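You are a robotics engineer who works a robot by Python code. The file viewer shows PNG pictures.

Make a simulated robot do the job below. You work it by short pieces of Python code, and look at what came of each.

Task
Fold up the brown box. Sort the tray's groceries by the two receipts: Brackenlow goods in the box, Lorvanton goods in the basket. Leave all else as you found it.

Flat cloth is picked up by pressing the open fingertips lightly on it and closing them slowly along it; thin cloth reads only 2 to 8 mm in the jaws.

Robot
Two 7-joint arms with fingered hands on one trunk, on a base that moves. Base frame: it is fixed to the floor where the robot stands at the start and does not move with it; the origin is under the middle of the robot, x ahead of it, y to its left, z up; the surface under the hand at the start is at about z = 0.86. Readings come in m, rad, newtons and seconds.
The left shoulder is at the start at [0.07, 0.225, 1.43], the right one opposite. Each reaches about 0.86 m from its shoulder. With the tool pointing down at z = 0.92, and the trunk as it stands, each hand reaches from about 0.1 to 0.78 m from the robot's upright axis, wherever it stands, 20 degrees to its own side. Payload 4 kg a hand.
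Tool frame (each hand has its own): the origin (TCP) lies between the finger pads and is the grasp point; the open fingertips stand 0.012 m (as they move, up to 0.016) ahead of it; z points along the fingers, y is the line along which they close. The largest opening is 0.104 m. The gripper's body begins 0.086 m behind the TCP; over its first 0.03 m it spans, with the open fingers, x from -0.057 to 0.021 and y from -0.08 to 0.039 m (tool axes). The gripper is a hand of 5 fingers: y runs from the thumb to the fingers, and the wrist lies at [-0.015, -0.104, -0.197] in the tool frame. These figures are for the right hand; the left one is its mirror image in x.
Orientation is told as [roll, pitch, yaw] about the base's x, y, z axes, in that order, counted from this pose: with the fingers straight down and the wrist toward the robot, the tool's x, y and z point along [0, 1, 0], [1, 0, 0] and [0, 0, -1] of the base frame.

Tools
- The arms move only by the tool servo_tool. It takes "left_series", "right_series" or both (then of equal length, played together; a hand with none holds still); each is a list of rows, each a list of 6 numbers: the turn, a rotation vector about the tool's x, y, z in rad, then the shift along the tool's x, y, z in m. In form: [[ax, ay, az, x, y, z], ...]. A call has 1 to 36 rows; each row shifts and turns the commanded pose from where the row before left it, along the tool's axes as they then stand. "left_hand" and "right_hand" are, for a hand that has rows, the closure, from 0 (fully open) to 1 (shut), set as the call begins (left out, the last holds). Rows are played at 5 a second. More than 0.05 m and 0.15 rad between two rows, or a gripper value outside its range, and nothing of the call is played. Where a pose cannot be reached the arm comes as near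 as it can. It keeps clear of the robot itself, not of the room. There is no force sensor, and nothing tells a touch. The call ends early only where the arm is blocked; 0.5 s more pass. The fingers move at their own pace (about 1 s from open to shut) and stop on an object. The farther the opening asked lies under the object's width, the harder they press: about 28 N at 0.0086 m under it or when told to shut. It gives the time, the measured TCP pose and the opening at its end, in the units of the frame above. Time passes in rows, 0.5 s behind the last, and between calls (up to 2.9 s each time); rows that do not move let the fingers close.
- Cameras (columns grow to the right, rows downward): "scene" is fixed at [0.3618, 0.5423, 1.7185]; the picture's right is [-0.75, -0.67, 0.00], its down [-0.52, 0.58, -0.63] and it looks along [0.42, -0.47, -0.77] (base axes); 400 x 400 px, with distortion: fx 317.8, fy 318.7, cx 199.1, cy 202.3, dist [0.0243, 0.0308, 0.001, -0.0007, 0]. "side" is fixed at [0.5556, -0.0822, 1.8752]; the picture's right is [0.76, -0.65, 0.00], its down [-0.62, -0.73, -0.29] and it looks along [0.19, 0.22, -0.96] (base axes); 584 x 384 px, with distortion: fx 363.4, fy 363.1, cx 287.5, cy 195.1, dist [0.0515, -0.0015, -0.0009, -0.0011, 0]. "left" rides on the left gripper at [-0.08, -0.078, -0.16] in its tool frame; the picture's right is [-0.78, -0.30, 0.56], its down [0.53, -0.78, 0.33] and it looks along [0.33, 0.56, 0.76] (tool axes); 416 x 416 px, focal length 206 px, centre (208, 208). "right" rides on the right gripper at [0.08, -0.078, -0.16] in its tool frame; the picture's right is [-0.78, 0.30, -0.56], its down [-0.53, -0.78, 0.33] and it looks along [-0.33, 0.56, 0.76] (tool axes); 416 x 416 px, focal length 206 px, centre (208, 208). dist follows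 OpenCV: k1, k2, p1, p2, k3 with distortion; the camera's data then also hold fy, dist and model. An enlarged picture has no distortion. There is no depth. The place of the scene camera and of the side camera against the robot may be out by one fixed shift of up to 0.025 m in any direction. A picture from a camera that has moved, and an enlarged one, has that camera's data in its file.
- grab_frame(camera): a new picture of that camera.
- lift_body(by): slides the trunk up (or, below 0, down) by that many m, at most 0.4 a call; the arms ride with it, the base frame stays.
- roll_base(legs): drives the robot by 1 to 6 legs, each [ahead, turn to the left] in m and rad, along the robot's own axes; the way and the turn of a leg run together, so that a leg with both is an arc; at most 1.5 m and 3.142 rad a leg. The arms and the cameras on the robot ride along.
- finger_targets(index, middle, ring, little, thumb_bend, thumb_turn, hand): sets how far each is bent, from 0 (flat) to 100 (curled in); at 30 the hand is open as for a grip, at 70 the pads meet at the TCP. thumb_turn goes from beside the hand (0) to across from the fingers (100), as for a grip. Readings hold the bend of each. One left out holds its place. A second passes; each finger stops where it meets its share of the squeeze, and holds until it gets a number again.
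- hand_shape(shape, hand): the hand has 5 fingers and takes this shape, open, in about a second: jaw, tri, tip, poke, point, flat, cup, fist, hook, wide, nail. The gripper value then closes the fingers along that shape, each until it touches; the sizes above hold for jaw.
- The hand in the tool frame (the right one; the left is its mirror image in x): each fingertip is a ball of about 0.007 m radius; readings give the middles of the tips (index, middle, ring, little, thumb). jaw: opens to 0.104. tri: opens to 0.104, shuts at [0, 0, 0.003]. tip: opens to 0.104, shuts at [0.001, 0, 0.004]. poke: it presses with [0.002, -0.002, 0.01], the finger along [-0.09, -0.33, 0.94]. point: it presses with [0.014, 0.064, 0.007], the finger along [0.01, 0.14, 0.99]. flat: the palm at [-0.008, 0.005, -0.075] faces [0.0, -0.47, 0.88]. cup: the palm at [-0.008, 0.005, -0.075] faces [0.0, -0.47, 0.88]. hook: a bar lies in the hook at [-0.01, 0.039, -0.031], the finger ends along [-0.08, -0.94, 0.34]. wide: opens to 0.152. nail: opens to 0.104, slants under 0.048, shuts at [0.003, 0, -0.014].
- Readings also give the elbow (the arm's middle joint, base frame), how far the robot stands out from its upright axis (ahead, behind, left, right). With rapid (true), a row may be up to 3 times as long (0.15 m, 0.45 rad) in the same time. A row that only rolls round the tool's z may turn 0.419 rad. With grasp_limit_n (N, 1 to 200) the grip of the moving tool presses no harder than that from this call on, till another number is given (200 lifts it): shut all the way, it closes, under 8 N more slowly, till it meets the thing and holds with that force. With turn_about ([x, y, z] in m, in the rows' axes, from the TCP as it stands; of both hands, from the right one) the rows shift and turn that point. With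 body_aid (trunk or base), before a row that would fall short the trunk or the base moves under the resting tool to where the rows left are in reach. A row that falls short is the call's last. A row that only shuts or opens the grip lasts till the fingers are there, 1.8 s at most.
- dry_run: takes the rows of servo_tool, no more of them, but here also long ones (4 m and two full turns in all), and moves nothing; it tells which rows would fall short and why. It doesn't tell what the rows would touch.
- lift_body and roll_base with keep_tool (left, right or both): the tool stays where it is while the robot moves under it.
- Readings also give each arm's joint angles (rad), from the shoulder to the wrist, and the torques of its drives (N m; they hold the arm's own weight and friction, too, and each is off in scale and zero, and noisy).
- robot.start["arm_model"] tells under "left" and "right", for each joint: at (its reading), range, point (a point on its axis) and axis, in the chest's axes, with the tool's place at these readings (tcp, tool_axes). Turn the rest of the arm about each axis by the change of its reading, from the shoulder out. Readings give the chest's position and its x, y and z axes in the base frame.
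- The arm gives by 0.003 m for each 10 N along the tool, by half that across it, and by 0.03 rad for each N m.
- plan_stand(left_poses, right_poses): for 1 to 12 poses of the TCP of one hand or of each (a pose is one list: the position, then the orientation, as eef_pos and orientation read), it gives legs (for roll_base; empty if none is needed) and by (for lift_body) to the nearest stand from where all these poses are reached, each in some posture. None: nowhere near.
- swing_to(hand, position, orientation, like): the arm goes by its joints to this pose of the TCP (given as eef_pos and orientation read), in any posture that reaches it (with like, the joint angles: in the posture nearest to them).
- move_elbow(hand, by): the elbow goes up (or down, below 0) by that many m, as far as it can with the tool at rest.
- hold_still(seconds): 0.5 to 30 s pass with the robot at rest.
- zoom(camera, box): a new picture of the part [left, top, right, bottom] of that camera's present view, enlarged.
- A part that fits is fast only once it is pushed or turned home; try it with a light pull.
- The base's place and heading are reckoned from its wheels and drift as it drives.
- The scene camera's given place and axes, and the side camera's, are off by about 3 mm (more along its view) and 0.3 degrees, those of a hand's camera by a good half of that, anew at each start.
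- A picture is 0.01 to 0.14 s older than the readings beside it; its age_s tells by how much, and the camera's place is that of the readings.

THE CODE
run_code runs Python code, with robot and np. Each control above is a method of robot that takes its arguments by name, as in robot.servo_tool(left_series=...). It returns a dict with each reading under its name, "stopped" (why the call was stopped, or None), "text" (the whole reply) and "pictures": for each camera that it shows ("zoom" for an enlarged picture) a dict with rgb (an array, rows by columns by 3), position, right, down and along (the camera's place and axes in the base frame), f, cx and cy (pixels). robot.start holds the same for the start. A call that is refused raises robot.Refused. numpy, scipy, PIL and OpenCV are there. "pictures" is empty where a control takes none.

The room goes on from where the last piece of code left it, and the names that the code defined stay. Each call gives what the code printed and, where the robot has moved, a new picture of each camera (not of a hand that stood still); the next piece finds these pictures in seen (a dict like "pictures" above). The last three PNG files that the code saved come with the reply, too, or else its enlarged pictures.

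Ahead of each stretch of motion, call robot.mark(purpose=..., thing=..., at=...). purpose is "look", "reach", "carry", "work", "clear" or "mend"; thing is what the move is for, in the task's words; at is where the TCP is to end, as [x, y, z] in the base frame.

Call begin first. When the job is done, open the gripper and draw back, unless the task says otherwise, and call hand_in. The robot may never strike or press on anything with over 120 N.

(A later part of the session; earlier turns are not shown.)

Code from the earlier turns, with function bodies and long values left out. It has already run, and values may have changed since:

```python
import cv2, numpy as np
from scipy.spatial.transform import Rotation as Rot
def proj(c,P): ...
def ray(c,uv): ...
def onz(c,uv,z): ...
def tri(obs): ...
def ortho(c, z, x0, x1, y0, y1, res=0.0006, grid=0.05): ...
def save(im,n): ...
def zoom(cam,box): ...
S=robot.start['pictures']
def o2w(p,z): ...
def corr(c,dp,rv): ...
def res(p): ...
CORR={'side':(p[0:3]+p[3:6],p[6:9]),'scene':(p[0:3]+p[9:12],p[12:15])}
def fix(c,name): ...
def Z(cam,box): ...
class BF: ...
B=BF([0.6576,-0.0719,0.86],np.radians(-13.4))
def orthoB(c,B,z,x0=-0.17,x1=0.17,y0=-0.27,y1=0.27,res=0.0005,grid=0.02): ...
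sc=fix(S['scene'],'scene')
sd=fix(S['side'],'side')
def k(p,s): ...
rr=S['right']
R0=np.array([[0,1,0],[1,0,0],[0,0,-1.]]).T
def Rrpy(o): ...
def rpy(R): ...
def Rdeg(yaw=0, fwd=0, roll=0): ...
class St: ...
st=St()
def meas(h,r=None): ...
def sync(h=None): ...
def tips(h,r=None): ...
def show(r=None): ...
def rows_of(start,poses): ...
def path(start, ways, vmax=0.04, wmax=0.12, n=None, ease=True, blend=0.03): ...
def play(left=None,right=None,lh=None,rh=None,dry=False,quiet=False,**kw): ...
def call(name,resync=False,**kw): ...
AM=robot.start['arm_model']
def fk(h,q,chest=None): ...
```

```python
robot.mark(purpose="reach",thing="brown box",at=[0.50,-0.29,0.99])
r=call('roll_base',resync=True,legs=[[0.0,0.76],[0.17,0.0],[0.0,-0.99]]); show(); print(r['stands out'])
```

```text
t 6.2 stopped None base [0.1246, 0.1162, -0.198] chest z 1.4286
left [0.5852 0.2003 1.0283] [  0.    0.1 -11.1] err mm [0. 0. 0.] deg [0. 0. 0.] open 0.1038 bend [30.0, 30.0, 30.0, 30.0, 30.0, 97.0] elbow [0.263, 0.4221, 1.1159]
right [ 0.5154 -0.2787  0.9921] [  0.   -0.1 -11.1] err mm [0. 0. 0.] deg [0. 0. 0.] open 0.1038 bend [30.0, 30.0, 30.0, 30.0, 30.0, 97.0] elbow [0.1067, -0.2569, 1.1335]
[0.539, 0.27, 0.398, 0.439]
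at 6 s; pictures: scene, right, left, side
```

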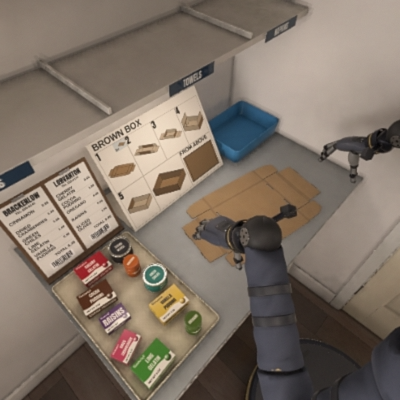

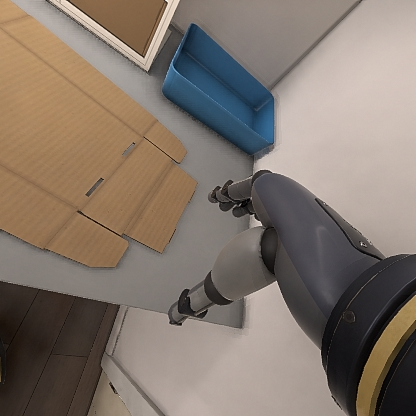

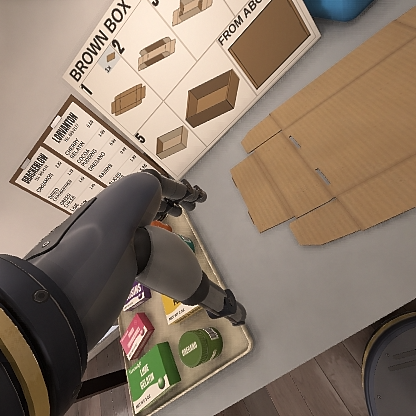

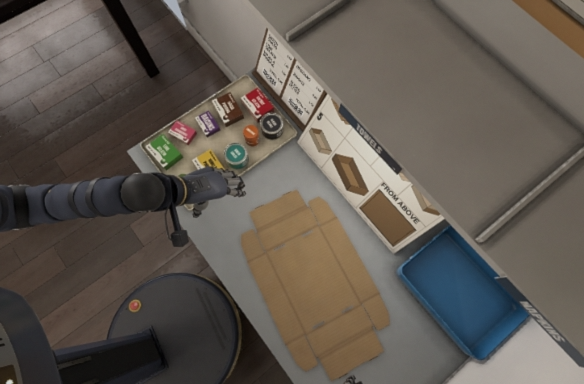

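```python
zl2=zoom('left',[220,50,416,246]); zr2=zoom('right',[0,70,210,280])
save(orthoB(zl2,B,0.003),'b_left.png'); save(orthoB(zr2,B,0.003),'b_right.png')
```

```text
at 6 s; pictures: b_left.png, b_right.png
```

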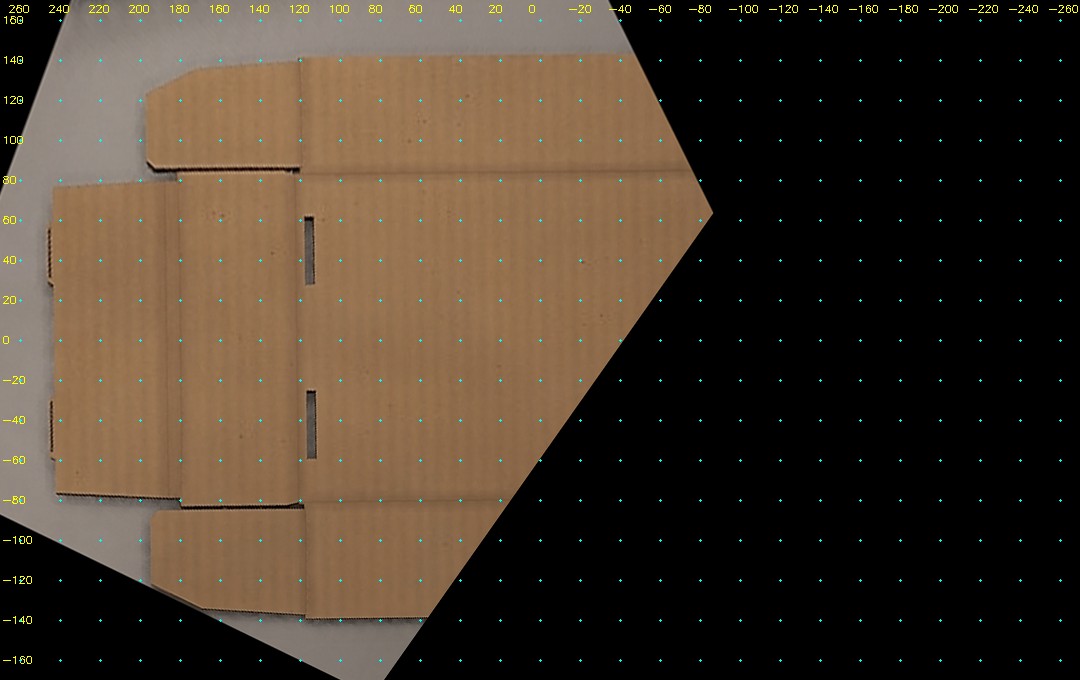

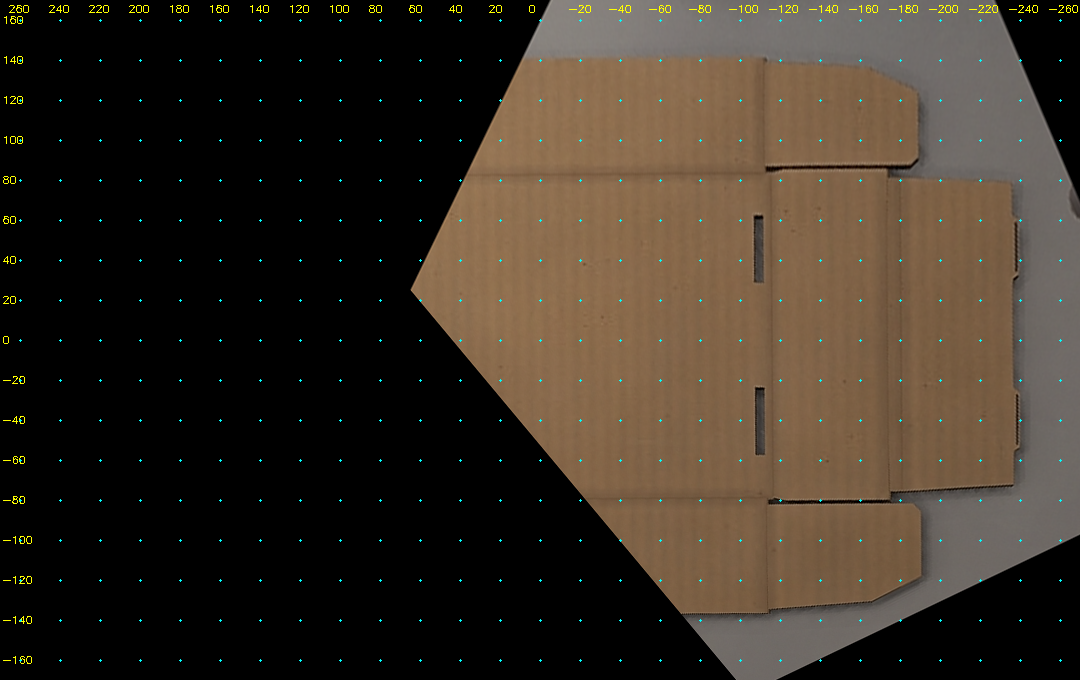

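```python
B0=BF(B.c.copy(),B.yaw)
B=BF(B.w([0.002,0.0027,0]),B.yaw+np.radians(0.25))
DR=[Rot.from_euler('z',np.radians(0.25)),B0.c.copy(),B.c.copy()]
def fix(c,name):
    if name not in CORR: return c
    d=corr(c,*CORR[name]); d['position']=DR[0].apply(d['position']-DR[1])+DR[2]
    for k_ in('right','down','along'): d[k_]=DR[0].apply(d[k_])
    return d
def RB(yaw=0,fwd=0,roll=0): return B.R@Rdeg(yaw,fwd,roll)
def at(pt_tool,pb,R): return (B.w(pb)-R@np.array(pt_tool),R)
TH=np.array([0,-0.0592,0.0017])
Lh=(B.w([-0.015,0.05,0.025]),RB(-80,1))
Rh=at(TH,[-0.160,-0.07,0.02],RB(0,50))
pl=path(st.cmd['left'],[(B.w([-0.02,0.07,0.07]),RB(-70,1)),Lh]); n=len(pl)
pr=path(st.cmd['right'],[Rh],n=n); print(n)
play(pl,pr,dry=True)
```

```text
14
every row is in reach
left fingertips at the last pose, as now bent (base frame): [[0.649, -0.075, 0.883], [0.666, -0.077, 0.882], [0.683, -0.079, 0.886], [0.698, -0.076, 0.905], [0.661, 0.042, 0.882]]
right fingertips at the last pose, as now bent (base frame): [[0.564, -0.113, 0.97], [0.561, -0.13, 0.97], [0.554, -0.146, 0.972], [0.536, -0.157, 0.983], [0.488, -0.102, 0.881]]
at 6 s; pictures: scene, side
```

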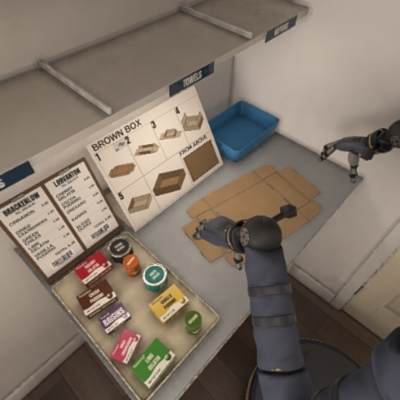

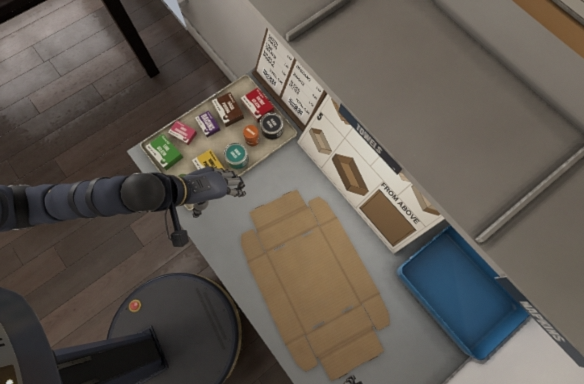

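```python
Lp=(B.w([-0.015,0.05,0.0115]),RB(-80,1))
pl2=pl[:-1]+[(B.w([-0.015,0.05,0.022]),RB(-80,1)),(B.w([-0.015,0.05,0.015]),RB(-80,1)),Lp]
pr=path(st.cmd['right'],[Rh],n=len(pl2))
robot.mark(purpose="reach",thing="brown box",at=list(map(float,Lp[0])))
r=play(pl2,pr)
print(np.array([B.b(t) for t in tips('left')])); print(np.array([B.b(t) for t in tips('right')])); print(r['left_joint torques'],r['left_joint angles'],r['right_joint angles'])
```

```text
t 11.1 stopped None base [0.1246, 0.1162, -0.197] chest z 1.43
left [ 0.6581 -0.0188  0.8723] [  0.1  -1.3 -92.9] err mm [ 1.2 -1.2  0.8] deg [-0.3 -0.1  0.2] open 0.1032 bend [30.0, 31.0, 30.0, 30.0, 30.0, 97.0] elbow [0.4473, 0.2611, 1.1879]
right [ 0.5232 -0.1085  0.928 ] [  0.1 -50.  -12.9] err mm [-1.   1.4  1.6] deg [ 0.  -0.   0.2] open 0.1038 bend [30.0, 30.0, 30.0, 30.0, 30.0, 97.0] elbow [0.0537, -0.1806, 1.1187]
[[-0.0093 -0.0091  0.0103]
 [ 0.007  -0.0059  0.0099]
 [ 0.0245 -0.0051  0.0138]
 [ 0.038   0.0014  0.033 ]
 [-0.0242  0.1085  0.0087]]
[[-0.0851 -0.0629  0.1104]
 [-0.0835 -0.0804  0.1104]
 [-0.086  -0.0964  0.1129]
 [-0.1018 -0.112   0.1242]
 [-0.1611 -0.0685  0.0215]]
[14.02, -2.33, 2.37, 4.54, 0.34, 0.34, -0.02] [0.7, -0.019, -0.773, 0.644, 1.162, -0.929, -1.283] [-0.302, 0.276, -0.567, 1.553, -1.95, -0.709, 2.169]
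at 11 s; pictures: scene, right, left, side
```

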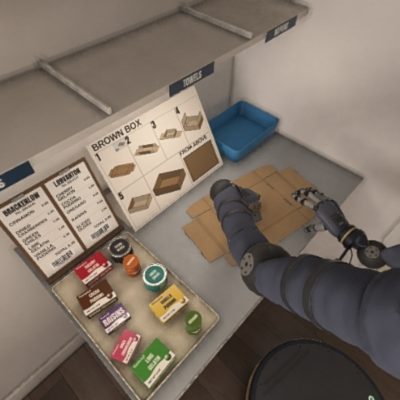

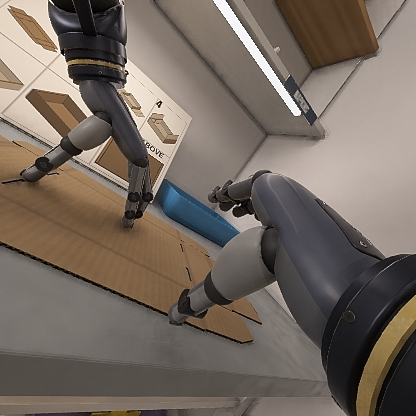

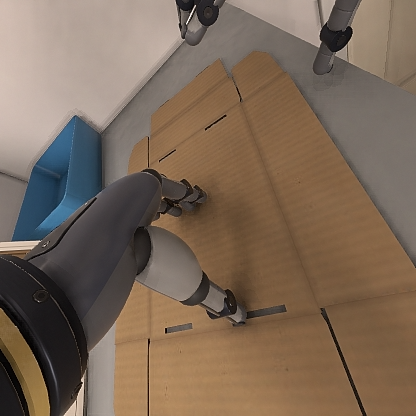

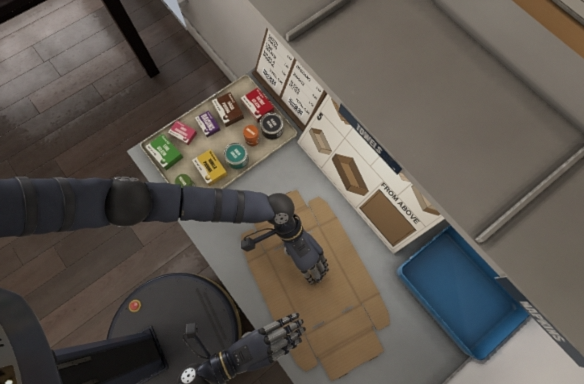

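```python
a=zoom('left',[295,25,360,90]); b=zoom('right',[100,180,165,245]); c=zoom('right',[5,140,70,205])
print(proj(a,tips('right')[4]), proj(b,tips('left')[:3]), proj(c,tips('left')[4]))
```

```text
[[187.5567 263.287 ]] [[171.406  287.5549]
 [167.4744 258.5656]
 [184.2932 221.8464]] [[152.1853 236.8815]]
at 11 s; pictures: 032_zoom.png, 033_zoom.png, 034_zoom.png
```

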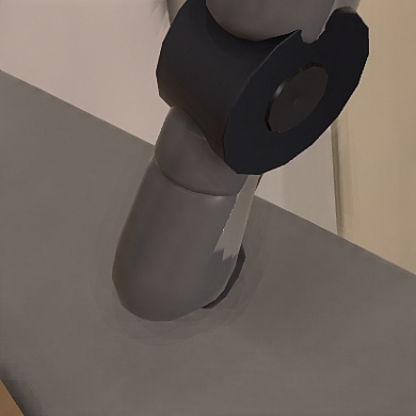

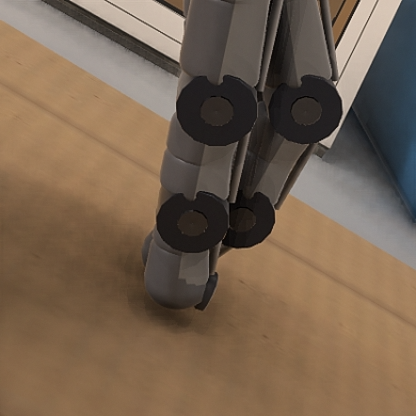

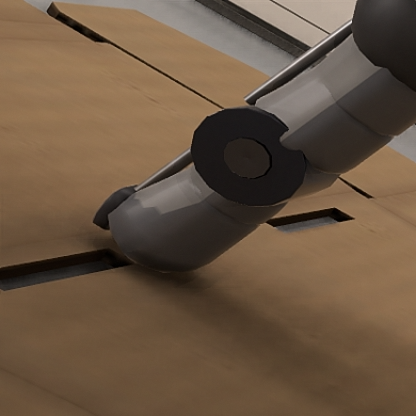

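```python
def planeview(c,o,u,v,ur,vr,res=0.0002,grid=0.01):
    o,u,v=map(lambda a:np.array(a,float),(o,u,v))
    us=np.arange(ur[0],ur[1],res); vs=np.arange(vr[1],vr[0],-res)
    V,U=np.meshgrid(vs,us,indexing='ij')
    P=o+U.reshape(-1,1)*u+V.reshape(-1,1)*v
    uv=proj(c,P).astype(np.float32); uv[((P-c['position'])@c['along'])<0.01]=-100
    im=np.ascontiguousarray(cv2.remap(c['rgb'],uv[:,0].reshape(U.shape),uv[:,1].reshape(U.shape),cv2.INTER_CUBIC))
    im=(255*(im/255.)**0.75).astype(np.uint8)
    for y in np.arange(np.ceil(vr[0]/grid)*grid,vr[1],grid):
        r_=int(round((vr[1]-y)/res)); cv2.putText(im,'%d'%round(y*1000),(2,r_+3),0,0.35,(255,255,0),1)
        for x in np.arange(np.ceil(ur[0]/grid)*grid,ur[1],grid):
            cv2.circle(im,(int(round((x-ur[0])/res)),r_),1,(0,255,255),-1)
    for x in np.arange(np.ceil(ur[0]/grid)*grid,ur[1],grid):
        cv2.putText(im,'%d'%round(x*1000),(int(round((x-ur[0])/res))-10,12),0,0.35,(255,255,0),1)
    return im
def viewYZ(c,X,yr,zr=(-0.01,0.12),**k_): return planeview(c,B.w([X,0,0]),-B.R[:,1],[0,0,1],(-yr[1],-yr[0]),zr,**k_)  # labels are -Y
def viewXZ(c,Y,xr,zr=(-0.01,0.12),**k_): return planeview(c,B.w([0,Y,0]),B.R[:,0],[0,0,1],xr,zr,**k_)
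d=zoom('right',[0,60,180,240])
save(viewYZ(d,-0.017,(-0.04,0.14),res=0.0002),'v1.png')
save(np.hstack([viewYZ(c,-0.0242,(0.075,0.125),(-0.005,0.04),res=0.0001,grid=0.005),viewYZ(b,-0.0093,(-0.03,0.015),(-0.005,0.04),res=0.0001,grid=0.005)]),'v2.png')
print(B.b(c['position']))
```

```text
[-0.2962  0.01    0.1124]
at 11 s; pictures: v1.png, v2.png
```

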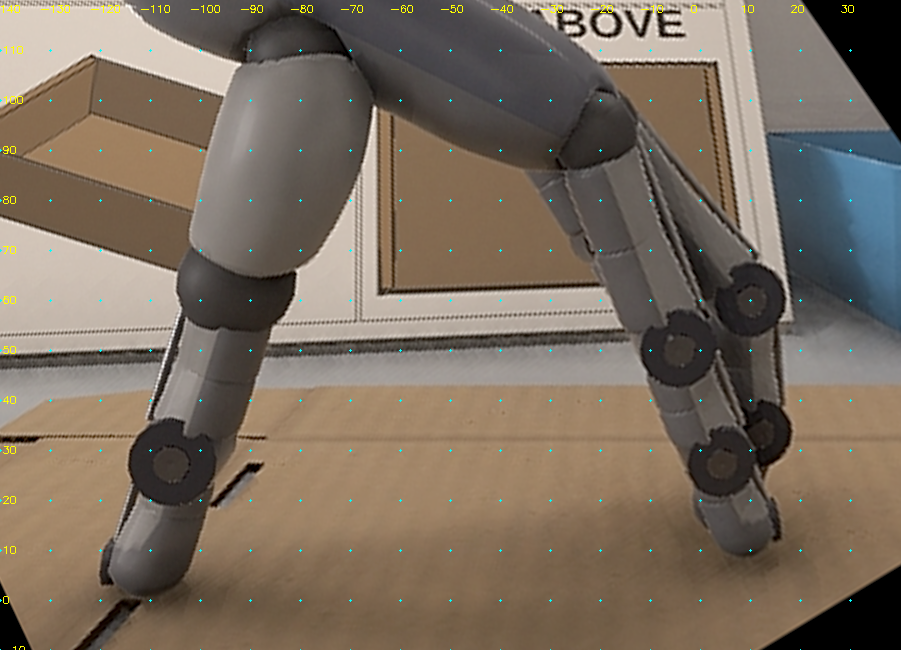

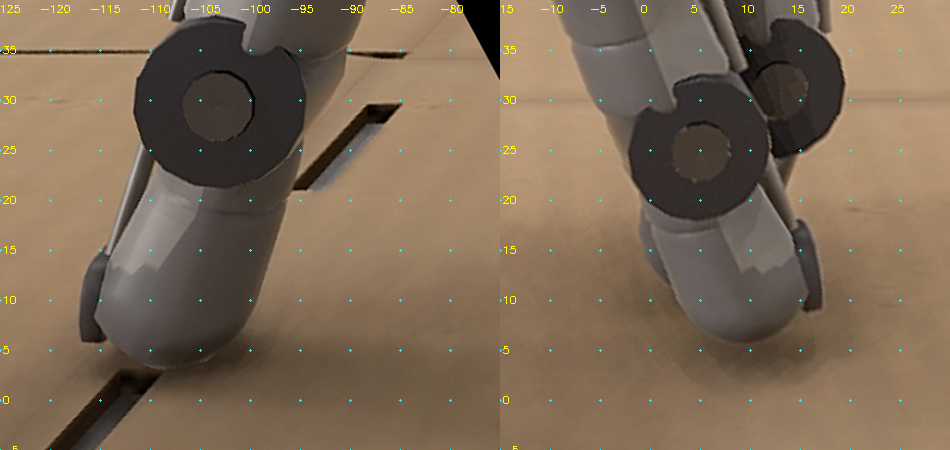

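```python
Lp=(B.w([-0.015,0.05,0.0070]),RB(-80,-0.3))
R1=at(TH,[-0.154,-0.065,0.014],RB(0,17)); R2=at(TH,[-0.152,-0.065,0.004],RB(0,15))
pr=path(st.cmd['right'],[R1])+[R2]
pl=path(st.cmd['left'],[Lp],n=len(pr))
robot.mark(purpose="reach",thing="brown box, near side wall",at=list(map(float,R2[0])))
r=play(pl,pr)
def tb(h): return np.array([B.b(t) for t in tips(h)])
print(tb('left')); print(tb('right')); print(r['left_joint torques'],r['right_joint torques'])
a=zoom('left',[290,20,380,110]); 
```

```text
t 13.1 stopped None base [0.1246, 0.1162, -0.197] chest z 1.4302
left [ 0.6583 -0.0191  0.8721] [  0.6  -1.1 -93.3] err mm [ 1.4 -1.5  5.1] deg [-1.4 -0.5 -0.2] open 0.103 bend [30.0, 31.0, 30.0, 30.0, 30.0, 97.0] elbow [0.4504, 0.2602, 1.192]
right [ 0.5501 -0.1114  0.8837] [  0.  -15.1 -13.1] err mm [-2.5 -0.   2.7] deg [-0.  -0.1  0.1] open 0.1039 bend [30.0, 30.0, 30.0, 30.0, 30.0, 97.0] elbow [0.1127, -0.1873, 1.1099]
[[-0.0094 -0.0094  0.0098]
 [ 0.0075 -0.0072  0.0091]
 [ 0.0244 -0.0057  0.0136]
 [ 0.0378  0.0007  0.033 ]
 [-0.0235  0.1084  0.0087]]
[[-0.041  -0.0596  0.0359]
 [-0.0398 -0.0771  0.0349]
 [-0.0404 -0.0931  0.0385]
 [-0.0469 -0.1087  0.0568]
 [-0.1543 -0.0652  0.0065]]
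[11.77, -2.75, 1.13, 2.53, -0.21, 0.43, -0.08] [3.55, 0.51, 0.61, 6.3, -0.49, 0.41, 0.04]
at 13 s; pictures: scene, right, side, 037_zoom.png
```

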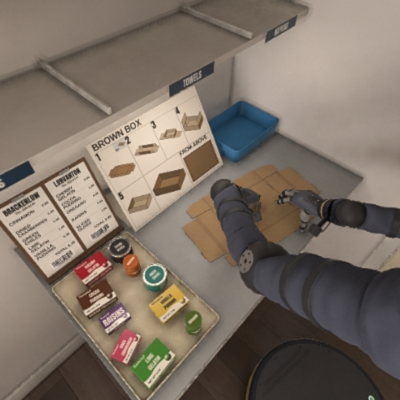

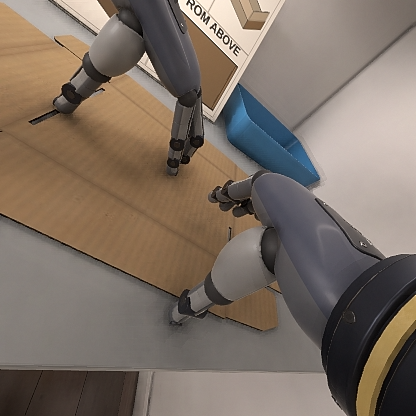

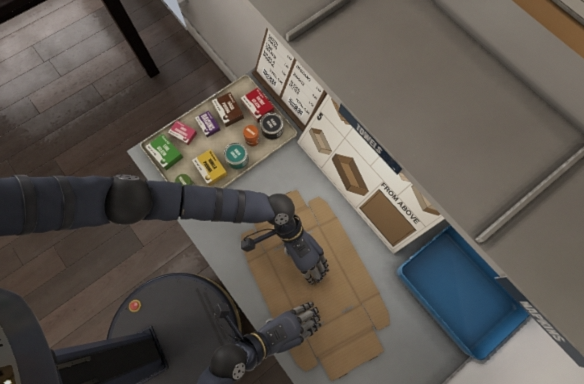

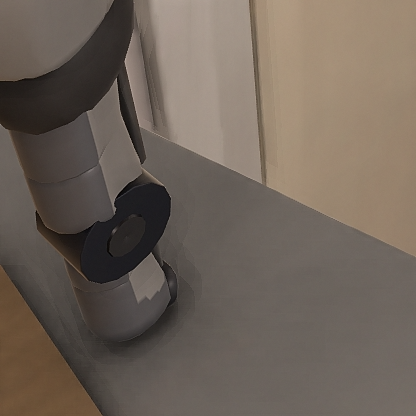

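```python
B.c[2]=0.859; DR[1][2]=0.86; DR[2][2]=0.86
def roll_center(th,dl,L=0.058,r=0.008,t=0.003,pre=0.004):
    # ball centre (outward, up) from hinge while it rolls round the panel's edge; degrees
    a0=np.degrees(np.arcsin((r-t)/r)); cross=np.degrees(t/r); x=a0-th-dl
    if x>=0: al=x; off=t/2
    elif x>-cross: al=0; off=t/2+t*x/cross
    else: al=max(x+cross,-90); off=-t/2
    T=np.radians(th); e=np.array([np.cos(T),np.sin(T)]); nn=np.array([-np.sin(T),np.cos(T)])
    c=(L-pre)*e+off*nn+r*np.array([np.cos(T+np.radians(al)),np.sin(T+np.radians(al))])
    return c+[0,t/2],al
def nwall(th,dl,pre):
    c,al=roll_center(th,dl,pre=pre)
    return at(TH,[-0.082-c[0]+0.001,-0.065,c[1]-0.001],RB(0,15+dl))
pr=[at(TH,[-0.146,-0.065,0.0055],RB(0,15)),at(TH,[-0.141,-0.065,0.0055],RB(0,15))]
for th,dl,pre in[(1,0,.005),(4,1,.005),(9,3,.005),(16,6,.0045),(24,9,.004),(32,12,.004),(38,15,.004)]: pr.append(nwall(th,dl,pre))
Lp=(B.w([-0.015,0.05,0.0045]),RB(-80,-0.3))
robot.mark(purpose="work",thing="brown box, near side wall",at=list(map(float,pr[-1][0])))
r=play([Lp],pr)
print(tb('left')); print(tb('right')); print(r['left_joint torques'],r['right_joint torques'])
```

```text
t 16.2 stopped None base [0.1246, 0.1162, -0.197] chest z 1.43
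left [ 0.6593 -0.0178  0.8725] [  0.6  -1.4 -93.3] err mm [ 2.4 -0.2  9. ] deg [-1.7 -0.5 -0.2] open 0.0949 bend [30.0, 29.0, 30.0, 30.0, 38.0, 97.0] elbow [0.4562, 0.2623, 1.1917]
right [ 0.5666 -0.1157  0.9285] [ -0.1 -30.1 -13.1] err mm [-1.1 -0.8  0.2] deg [-0.1 -0.1  0. ] open 0.099 bend [30.0, 30.0, 30.0, 30.0, 33.0, 97.0] elbow [0.0867, -0.1698, 1.1116]
[[-0.0087 -0.0079  0.0115]
 [ 0.0089 -0.0071  0.0108]
 [ 0.0251 -0.0042  0.0154]
 [ 0.0385  0.0023  0.0347]
 [-0.0223  0.1077  0.0112]]
[[-0.0291 -0.0601  0.096 ]
 [-0.0277 -0.0776  0.0954]
 [-0.0292 -0.0936  0.0987]
 [-0.0403 -0.1091  0.1148]
 [-0.1308 -0.0656  0.0382]]
[9.87, -2.36, 0.83, 1.75, -0.58, 0.68, -0.05] [3.49, 0.8, 0.79, 8.07, -0.51, 0.38, -0.06]
at 16 s; pictures: scene, right, left, side
```

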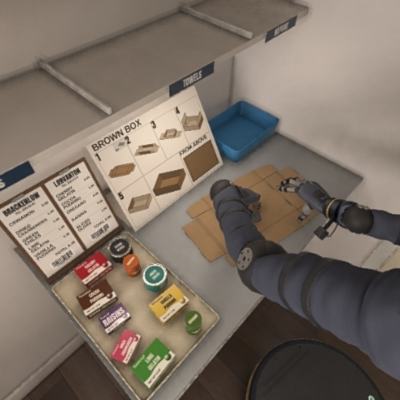

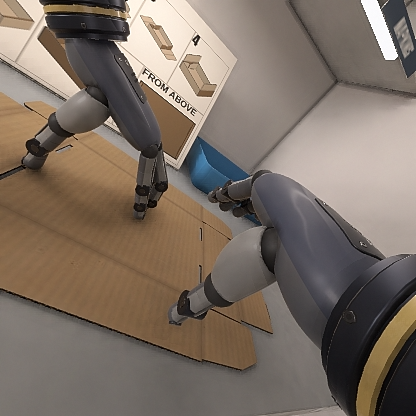

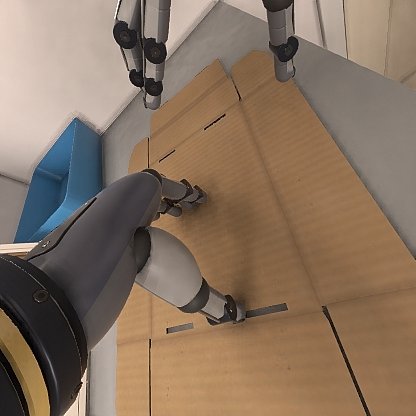

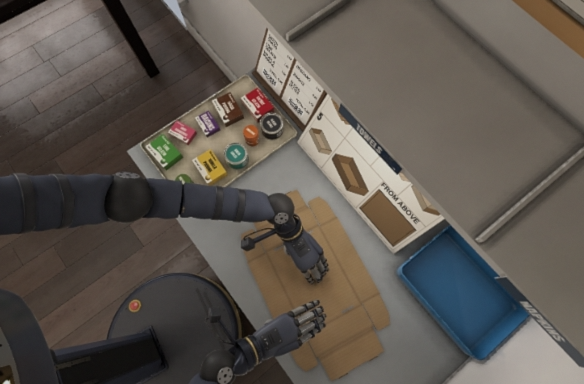

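```python
print(r['text'])
a=zoom('left',[120,20,416,316]); b=zoom('right',[0,130,290,420-4])
save(orthoB(a,B,0.003),'b_left.png'); save(orthoB(b,B,0.003),'b_right.png')
d=zoom('right',[0,60,180,240]); save(viewYZ(d,-0.017,(-0.04,0.14),res=0.0002),'v1.png')
```

```text
t: 16.2
left_eef_pos: [0.6593, -0.0178, 0.8725]
left_orientation: [0.011, -0.024, -1.629]
left_opening: 0.0949
left_shape: jaw
left_bend: [30.0, 29.0, 30.0, 30.0, 38.0, 97.0]
left_fingertips: [[-0.0061, 0.058, 0.0033], [0.0114, 0.0602, 0.0043], [0.0279, 0.0602, -0.0001], [0.0424, 0.0566, -0.0194], [0.0003, -0.0582, 0.0009]]
left_joint angles: [0.733, -0.007, -0.883, 0.614, 1.274, -0.887, -1.299]
left_joint torques: [9.87, -2.36, 0.83, 1.75, -0.58, 0.68, -0.05]
left_elbow: [0.4562, 0.2623, 1.1917]
right_eef_pos: [0.5666, -0.1157, 0.9285]
right_orientation: [-0.002, -0.526, -0.228]
right_opening: 0.099
right_shape: jaw
right_bend: [30.0, 30.0, 30.0, 30.0, 33.0, 97.0]
right_fingertips: [[0.0059, 0.0579, 0.003], [-0.0116, 0.0588, 0.0042], [-0.0276, 0.0591, 0.0006], [-0.0432, 0.0576, -0.0188], [0.0005, -0.0591, 0.0019]]
right_joint angles: [-0.202, 0.22, -0.452, 1.712, -0.908, -0.557, 1.152]
right_joint torques: [3.49, 0.8, 0.79, 8.07, -0.51, 0.38, -0.06]
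right_elbow: [0.0867, -0.1698, 1.1116]
left joints allow a turn about the tool's z of: [0.175, -1.396]
right joints allow a turn about the tool's z of: [0.524, -2.094]
trunk travel left (down, up): [-0.925, 0.015]
robot x, y, heading: [0.1246, 0.1162, -0.197]
stands out: [0.617, 0.27, 0.308, 0.356]
chest position: [0.1175, 0.1179, 1.43]
chest axes: [[0.9815, -0.1915, 0.0022], [0.1916, 0.9815, -0.0009], [-0.002, 0.0013, 1.0]]
at 21 s; pictures: b_left.png, b_right.png, v1.png
```

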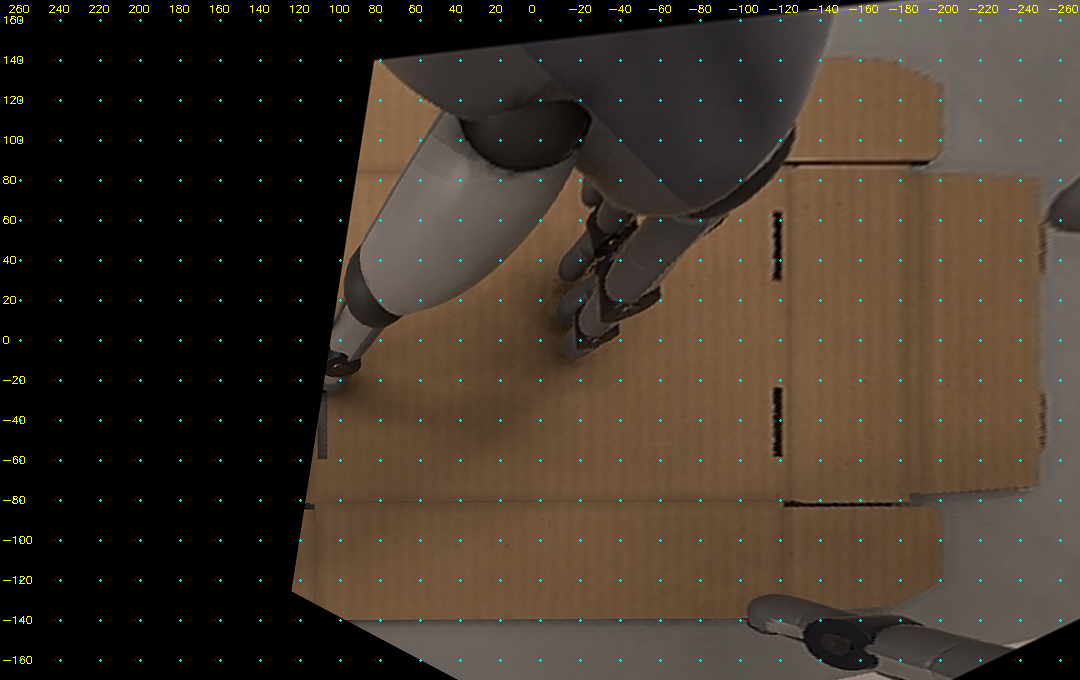

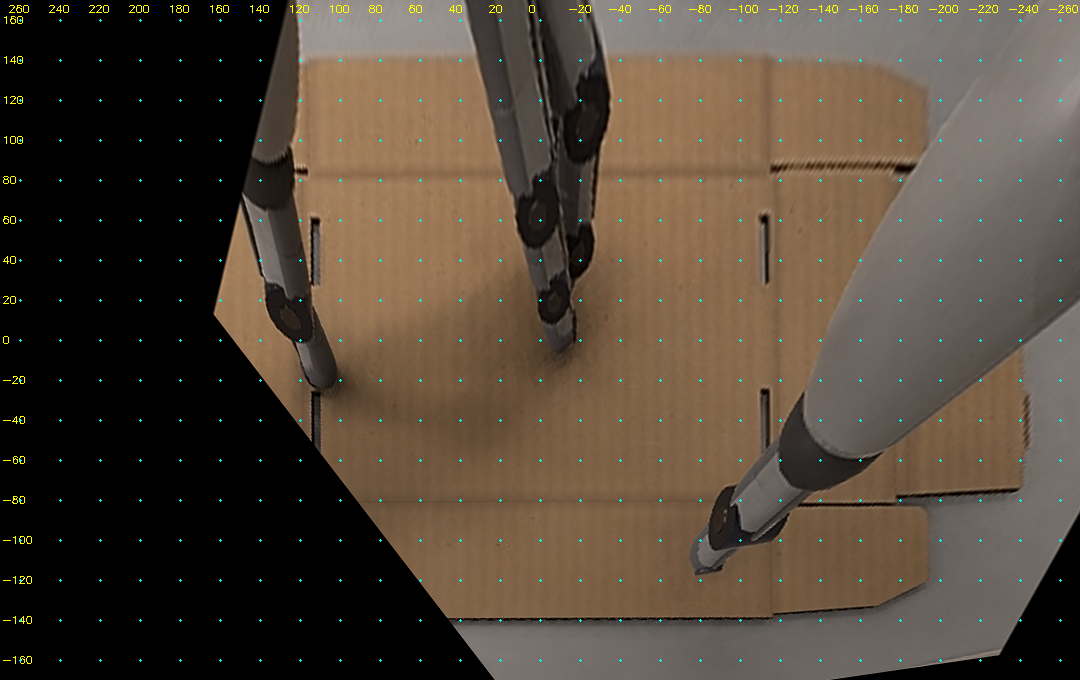

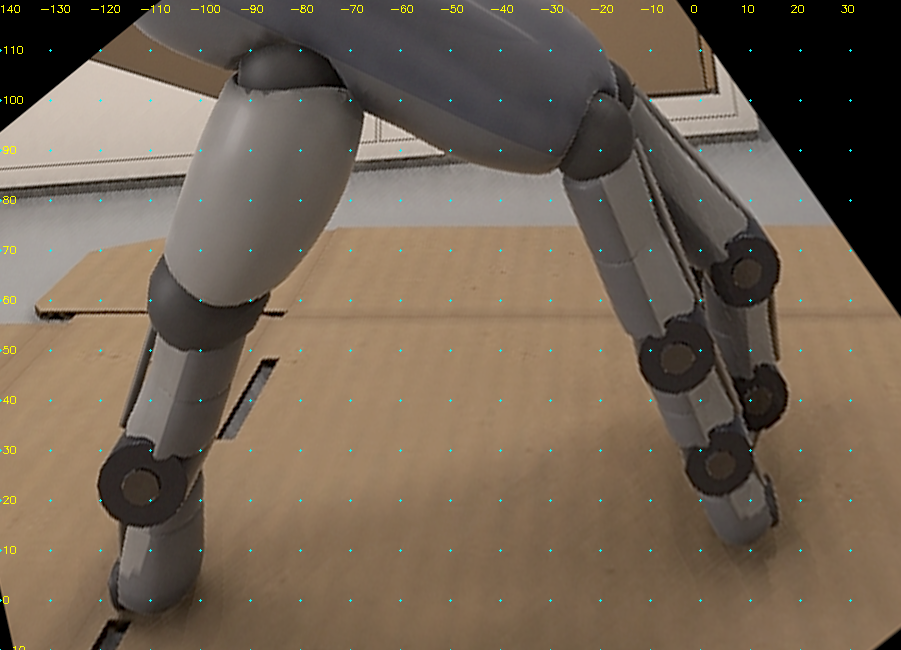

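```python
r=call('hold_still',seconds=0.5); show(); print(tb('left')); print(tb('right')); print(r['left_fingertips'],r['right_fingertips']); print(r['left_joint torques'])
a=zoom('left',[100,0,310,130])
```

```text
t 23.0 stopped None base [0.1246, 0.1162, -0.197] chest z 1.43
left [ 0.6591 -0.0183  0.8727] [  0.8  -1.4 -93.4] err mm [ 2.2 -0.7  9.2] deg [-1.8 -0.7 -0.3] open 0.0939 bend [30.0, 30.0, 30.0, 30.0, 38.0, 97.0] elbow [0.4562, 0.2623, 1.1917]
right [ 0.5668 -0.1158  0.9285] [ -0.1 -30.1 -13.1] err mm [-0.9 -0.9  0.2] deg [-0.1 -0.1  0. ] open 0.099 bend [30.0, 30.0, 30.0, 30.0, 33.0, 97.0] elbow [0.0867, -0.1698, 1.1116]
[[-0.0089 -0.0084  0.0118]
 [ 0.0077 -0.0065  0.0117]
 [ 0.0249 -0.0048  0.0157]
 [ 0.0382  0.0017  0.0351]
 [-0.0222  0.1057  0.0107]]
[[-0.0289 -0.0601  0.096 ]
 [-0.0275 -0.0776  0.0954]
 [-0.029  -0.0936  0.0987]
 [-0.04   -0.1092  0.1148]
 [-0.1306 -0.0657  0.0382]]
[[-0.0061, 0.058, 0.0033], [0.0106, 0.0589, 0.0036], [0.0279, 0.0602, -0.0001], [0.0424, 0.0566, -0.0194], [0.0001, -0.0567, 0.0016]] [[0.0059, 0.0579, 0.003], [-0.0116, 0.0588, 0.0042], [-0.0276, 0.0591, 0.0006], [-0.0432, 0.0576, -0.0188], [0.0005, -0.0591, 0.0019]]
[8.76, -0.46, 0.47, 1.18, -0.75, 0.33, -0.09]
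at 24 s; pictures: scene, side, 045_zoom.png
```

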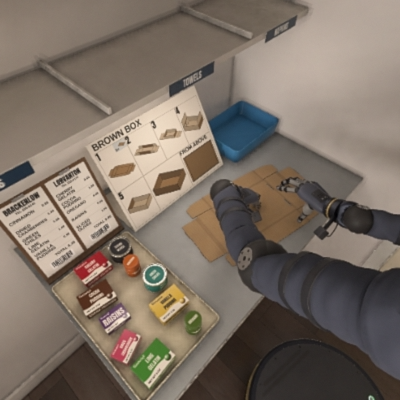

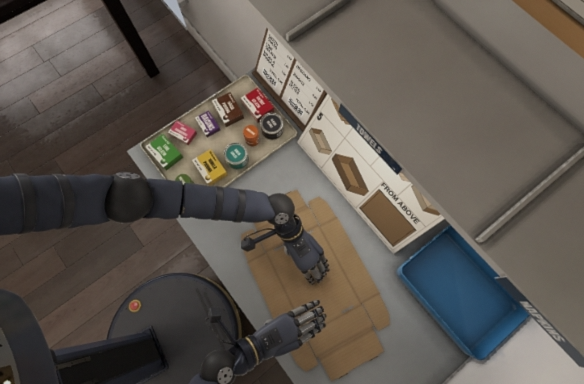

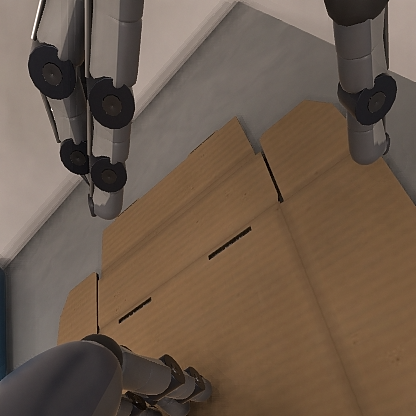

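```python
robot.mark(purpose="mend",thing="brown box, near side wall",at=list(map(float,B.w([-0.135,-0.065,0.012]))))
r=call('hand_shape',shape='nail',hand='right'); print(r['right_fingertips'],r['right_bend'])
pr=path(st.cmd['right'],[(B.w([-0.135,-0.065,0.020]),RB(0,0))],n=6)
r=play(None,pr,rh=0.62); print(r['right_fingertips']); print(tb('right'))
d=zoom('left',[210,0,380,130]); save(viewXZ(d,-0.062,(-0.19,-0.08),(-0.005,0.08),res=0.00012),'v1.png')
```

```text
[[0.0003, 0.0564, 0.003], [-0.0088, -0.0034, -0.0428], [-0.0247, -0.0084, -0.0499], [-0.0357, -0.0088, -0.0553], [0.0, -0.0605, 0.0022]] [31.0, 90.0, 92.0, 92.0, 33.0, 97.0]
t 27.1 stopped None base [0.1246, 0.1162, -0.197] chest z 1.4302
left [ 0.659  -0.0185  0.8723] [  0.7  -1.3 -93.4] err mm [ 2.1 -0.9  8.8] deg [-1.7 -0.7 -0.2] open 0.0937 bend [30.0, 30.0, 30.0, 30.0, 38.0, 97.0] elbow [0.4564, 0.2612, 1.1942]
right [ 0.5138 -0.1018  0.8787] [ -0.1   0.2 -12.9] err mm [-0.1  0.5 -0.3] deg [-0.   0.2  0.2] open 0.0405 bend [65.0, 93.0, 95.0, 96.0, 43.0, 100.0] elbow [0.1257, -0.2082, 1.1145]
[[0.0013, 0.0276, -0.0144], [-0.0098, -0.0036, -0.047], [-0.0246, -0.0064, -0.0554], [-0.0372, -0.0081, -0.0624], [0.0003, -0.0274, -0.0151]]
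[[-0.1076 -0.0631  0.034 ]
 [-0.1387 -0.0743  0.0667]
 [-0.1414 -0.0891  0.0751]
 [-0.143  -0.1017  0.0822]
 [-0.1626 -0.0643  0.0349]]
at 28 s; pictures: scene, right, side, v1.png
```

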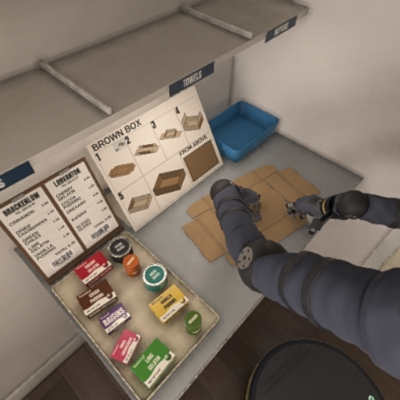

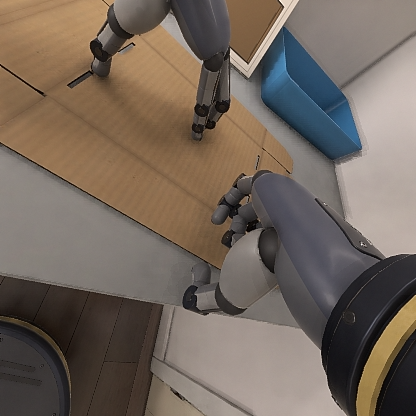

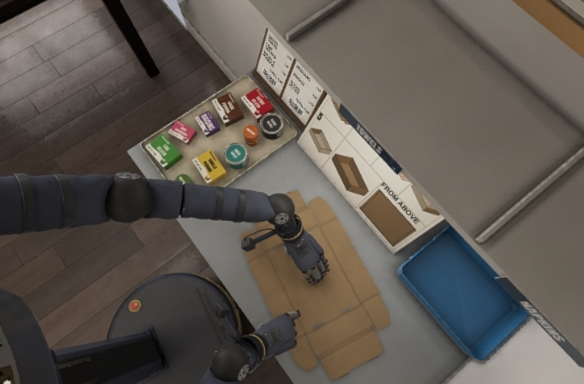

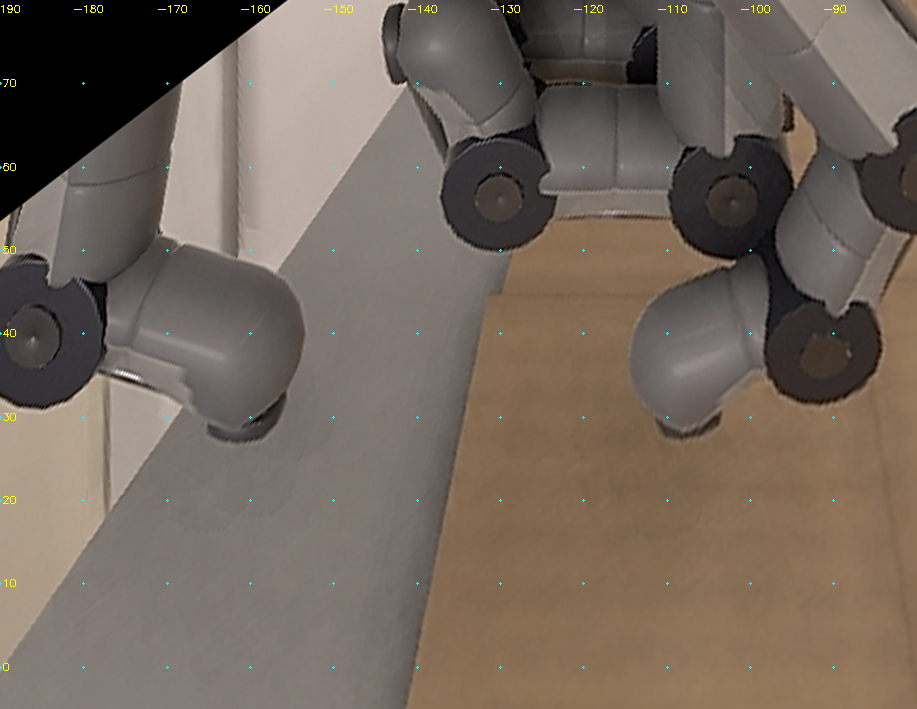

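```python
TN=np.array(st.r['right_fingertips'][4])
pr=[at(TN,[-0.158,-0.065,0.020],RB(0,2)),at(TN,[-0.154,-0.065,0.010],RB(0,4)),at(TN,[-0.151,-0.065,0.007],RB(0,4)),at(TN,[-0.145,-0.065,0.007],RB(0,4)),at(TN,[-0.138,-0.065,0.007],RB(0,4))]
robot.mark(purpose="work",thing="brown box, near side wall",at=list(map(float,pr[-1][0])))
r=play(None,pr); print(r['right_fingertips']); print(tb('right')); print(tb('left'))
d=zoom('left',[270,40,370,140]); save(viewXZ(d,-0.065,(-0.18,-0.08),(-0.015,0.04),res=0.00012),'v1.png')
e=zoom('right',[160,235,230,305]); save(e['rgb'],'v2.png')
```

```text
t 30.0 stopped None base [0.1245, 0.1163, -0.198] chest z 1.4308
left [ 0.6589 -0.0184  0.8726] [  0.9  -1.3 -93.2] err mm [ 2.  -0.8  9.1] deg [-1.6 -0.8 -0.1] open 0.0944 bend [30.0, 30.0, 30.0, 30.0, 38.0, 97.0] elbow [0.4524, 0.2609, 1.1942]
right [ 0.5351 -0.1082  0.8544] [  0.2  -3.7 -12.9] err mm [-3.5  0.2  1.6] deg [0.3 0.3 0.2] open 0.0404 bend [65.0, 93.0, 95.0, 96.0, 41.0, 100.0] elbow [0.1354, -0.2042, 1.1135]
[[0.002, 0.0269, -0.0144], [-0.0098, -0.0036, -0.047], [-0.0251, -0.0077, -0.0548], [-0.0372, -0.0081, -0.0624], [0.0014, -0.0299, -0.0145]]
[[-0.0871 -0.0639  0.0115]
 [-0.1196 -0.0759  0.042 ]
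 [-0.1241 -0.0913  0.0495]
 [-0.125  -0.1034  0.057 ]
 [-0.1438 -0.0647  0.008 ]]
[[-0.0089 -0.0085  0.0115]
 [ 0.0095 -0.0074  0.0114]
 [ 0.0249 -0.0048  0.0155]
 [ 0.0382  0.0017  0.0349]
 [-0.023   0.1045  0.0106]]
at 31 s; pictures: scene, right, side, v1.png, v2.png
```

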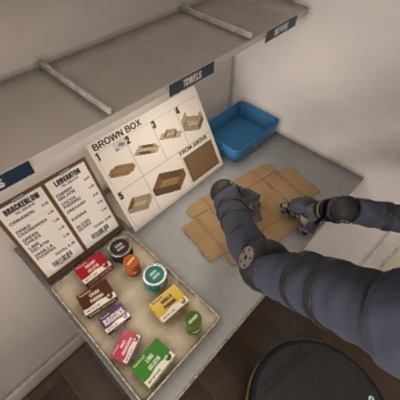

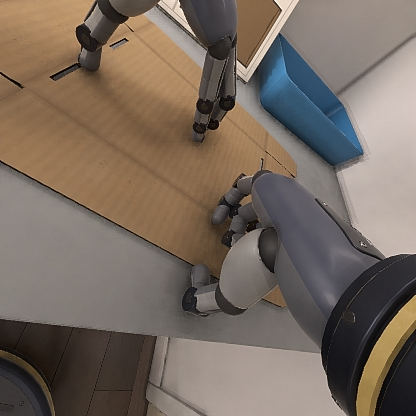

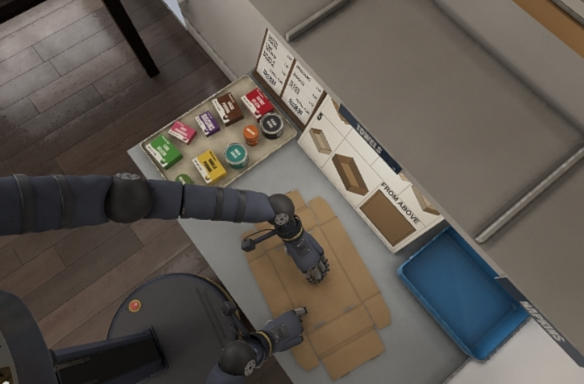

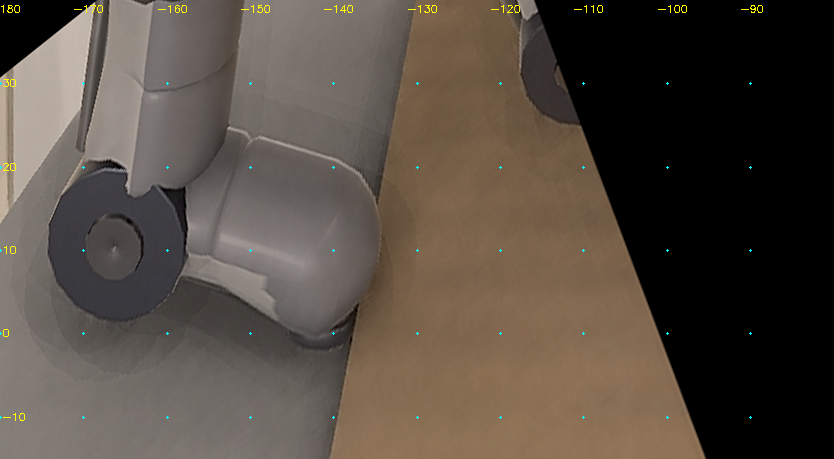

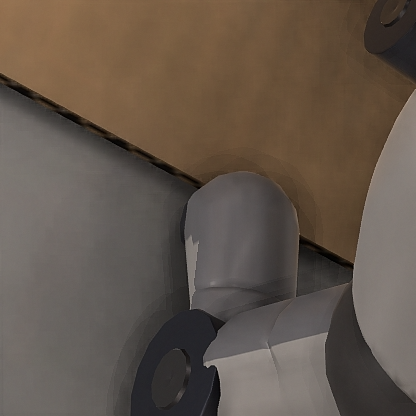

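```python
def roll_center(th,dl,L=0.058,r=0.008,t=0.003,pre=0.004,a0=45):
    cross=np.degrees(t/r); x=a0-th-dl
    if x>=0: al=x; off=t/2
    elif x>-cross: al=0; off=t/2+t*x/cross
    else: al=max(x+cross,-90); off=-t/2
    T=np.radians(th); e=np.array([np.cos(T),np.sin(T)]); nn=np.array([-np.sin(T),np.cos(T)])
    c=(L-pre)*e+off*nn+r*np.array([np.cos(T+np.radians(al)),np.sin(T+np.radians(al))])
    return c+[0,t/2],al
def nwall(th,dl,pre):
    c,al=roll_center(th,dl,pre=pre)
    return at(TN,[-0.081-c[0],-0.065,c[1]],RB(0,4+dl))
pr=[nwall(*a) for a in[(1,1,.007),(4,3,.007),(9,6,.007),(16,9,.0065),(24,12,.006),(32,15,.0055),(38,17,.005)]]
robot.mark(purpose="work",thing="brown box, near side wall",at=list(map(float,pr[-1][0])))
r=play(None,pr); print(tb('right'))
d=zoom('left',[210,0,380,170]); save(viewXZ(d,-0.065,(-0.18,-0.06),(-0.015,0.08),res=0.00015),'v1.png')
```

```text
t 34.0 stopped None base [0.1246, 0.1162, -0.197] chest z 1.4289
left [ 0.6608 -0.019   0.8732] [  0.9  -1.3 -92.8] err mm [ 3.9 -1.4  9.7] deg [-1.6 -0.8  0.4] open 0.0946 bend [30.0, 30.0, 30.0, 30.0, 37.0, 97.0] elbow [0.4533, 0.2608, 1.1924]
right [ 0.5492 -0.1128  0.8945] [  0.  -21.  -12.9] err mm [-0.7 -1.8  0.6] deg [-0.  -0.   0.2] open 0.0405 bend [65.0, 93.0, 95.0, 96.0, 44.0, 100.0] elbow [0.094, -0.1823, 1.1119]
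[[-0.0778 -0.0661  0.059 ]
 [-0.1185 -0.0771  0.0781]
 [-0.125  -0.0924  0.0839]
 [-0.1281 -0.1045  0.0908]
 [-0.1293 -0.0657  0.0405]]
at 35 s; pictures: scene, right, side, v1.png
```

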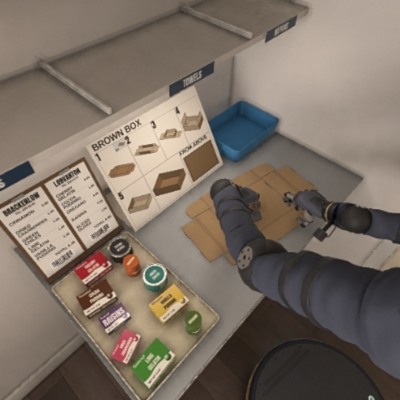

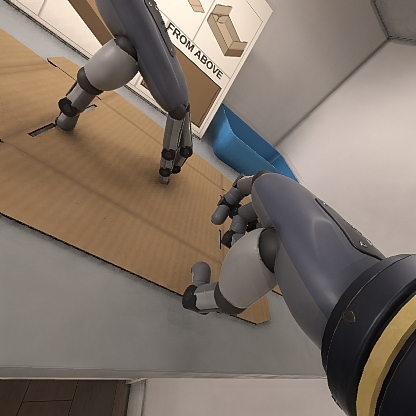

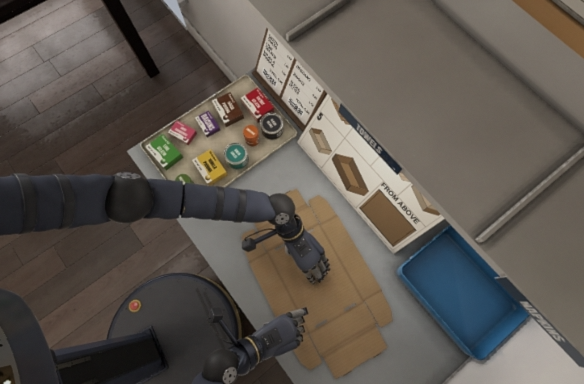

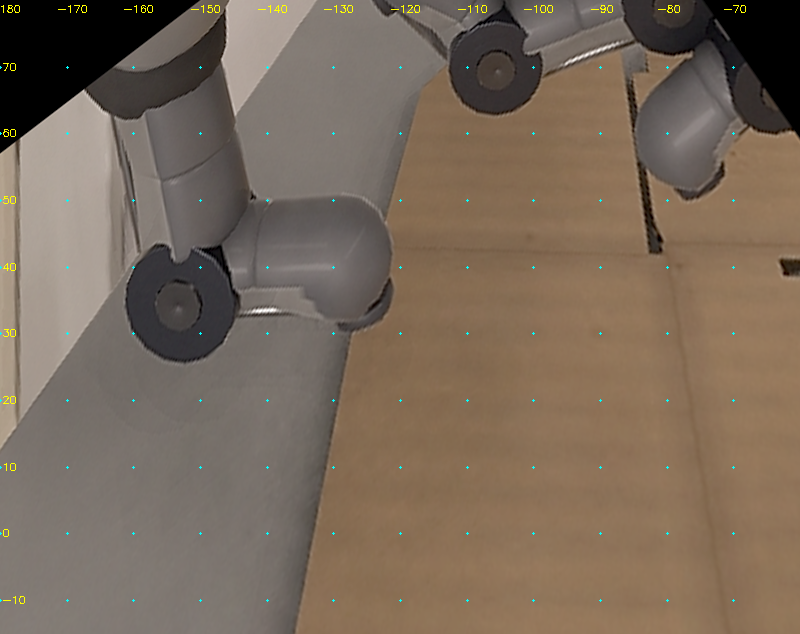

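```python
zs2=Z('side',[220,180,420,384]); a=zoom('left',[120,20,416,316]); b=zoom('right',[0,100,300,400])
save(orthoB(zs2,B,0.003),'b_side.png'); save(orthoB(b,B,0.003),'b_right.png')
e=zoom('right',[60,220,180,340]); save(e['rgb'],'v2.png')
```

```text
at 39 s; pictures: b_side.png, b_right.png, v2.png
```

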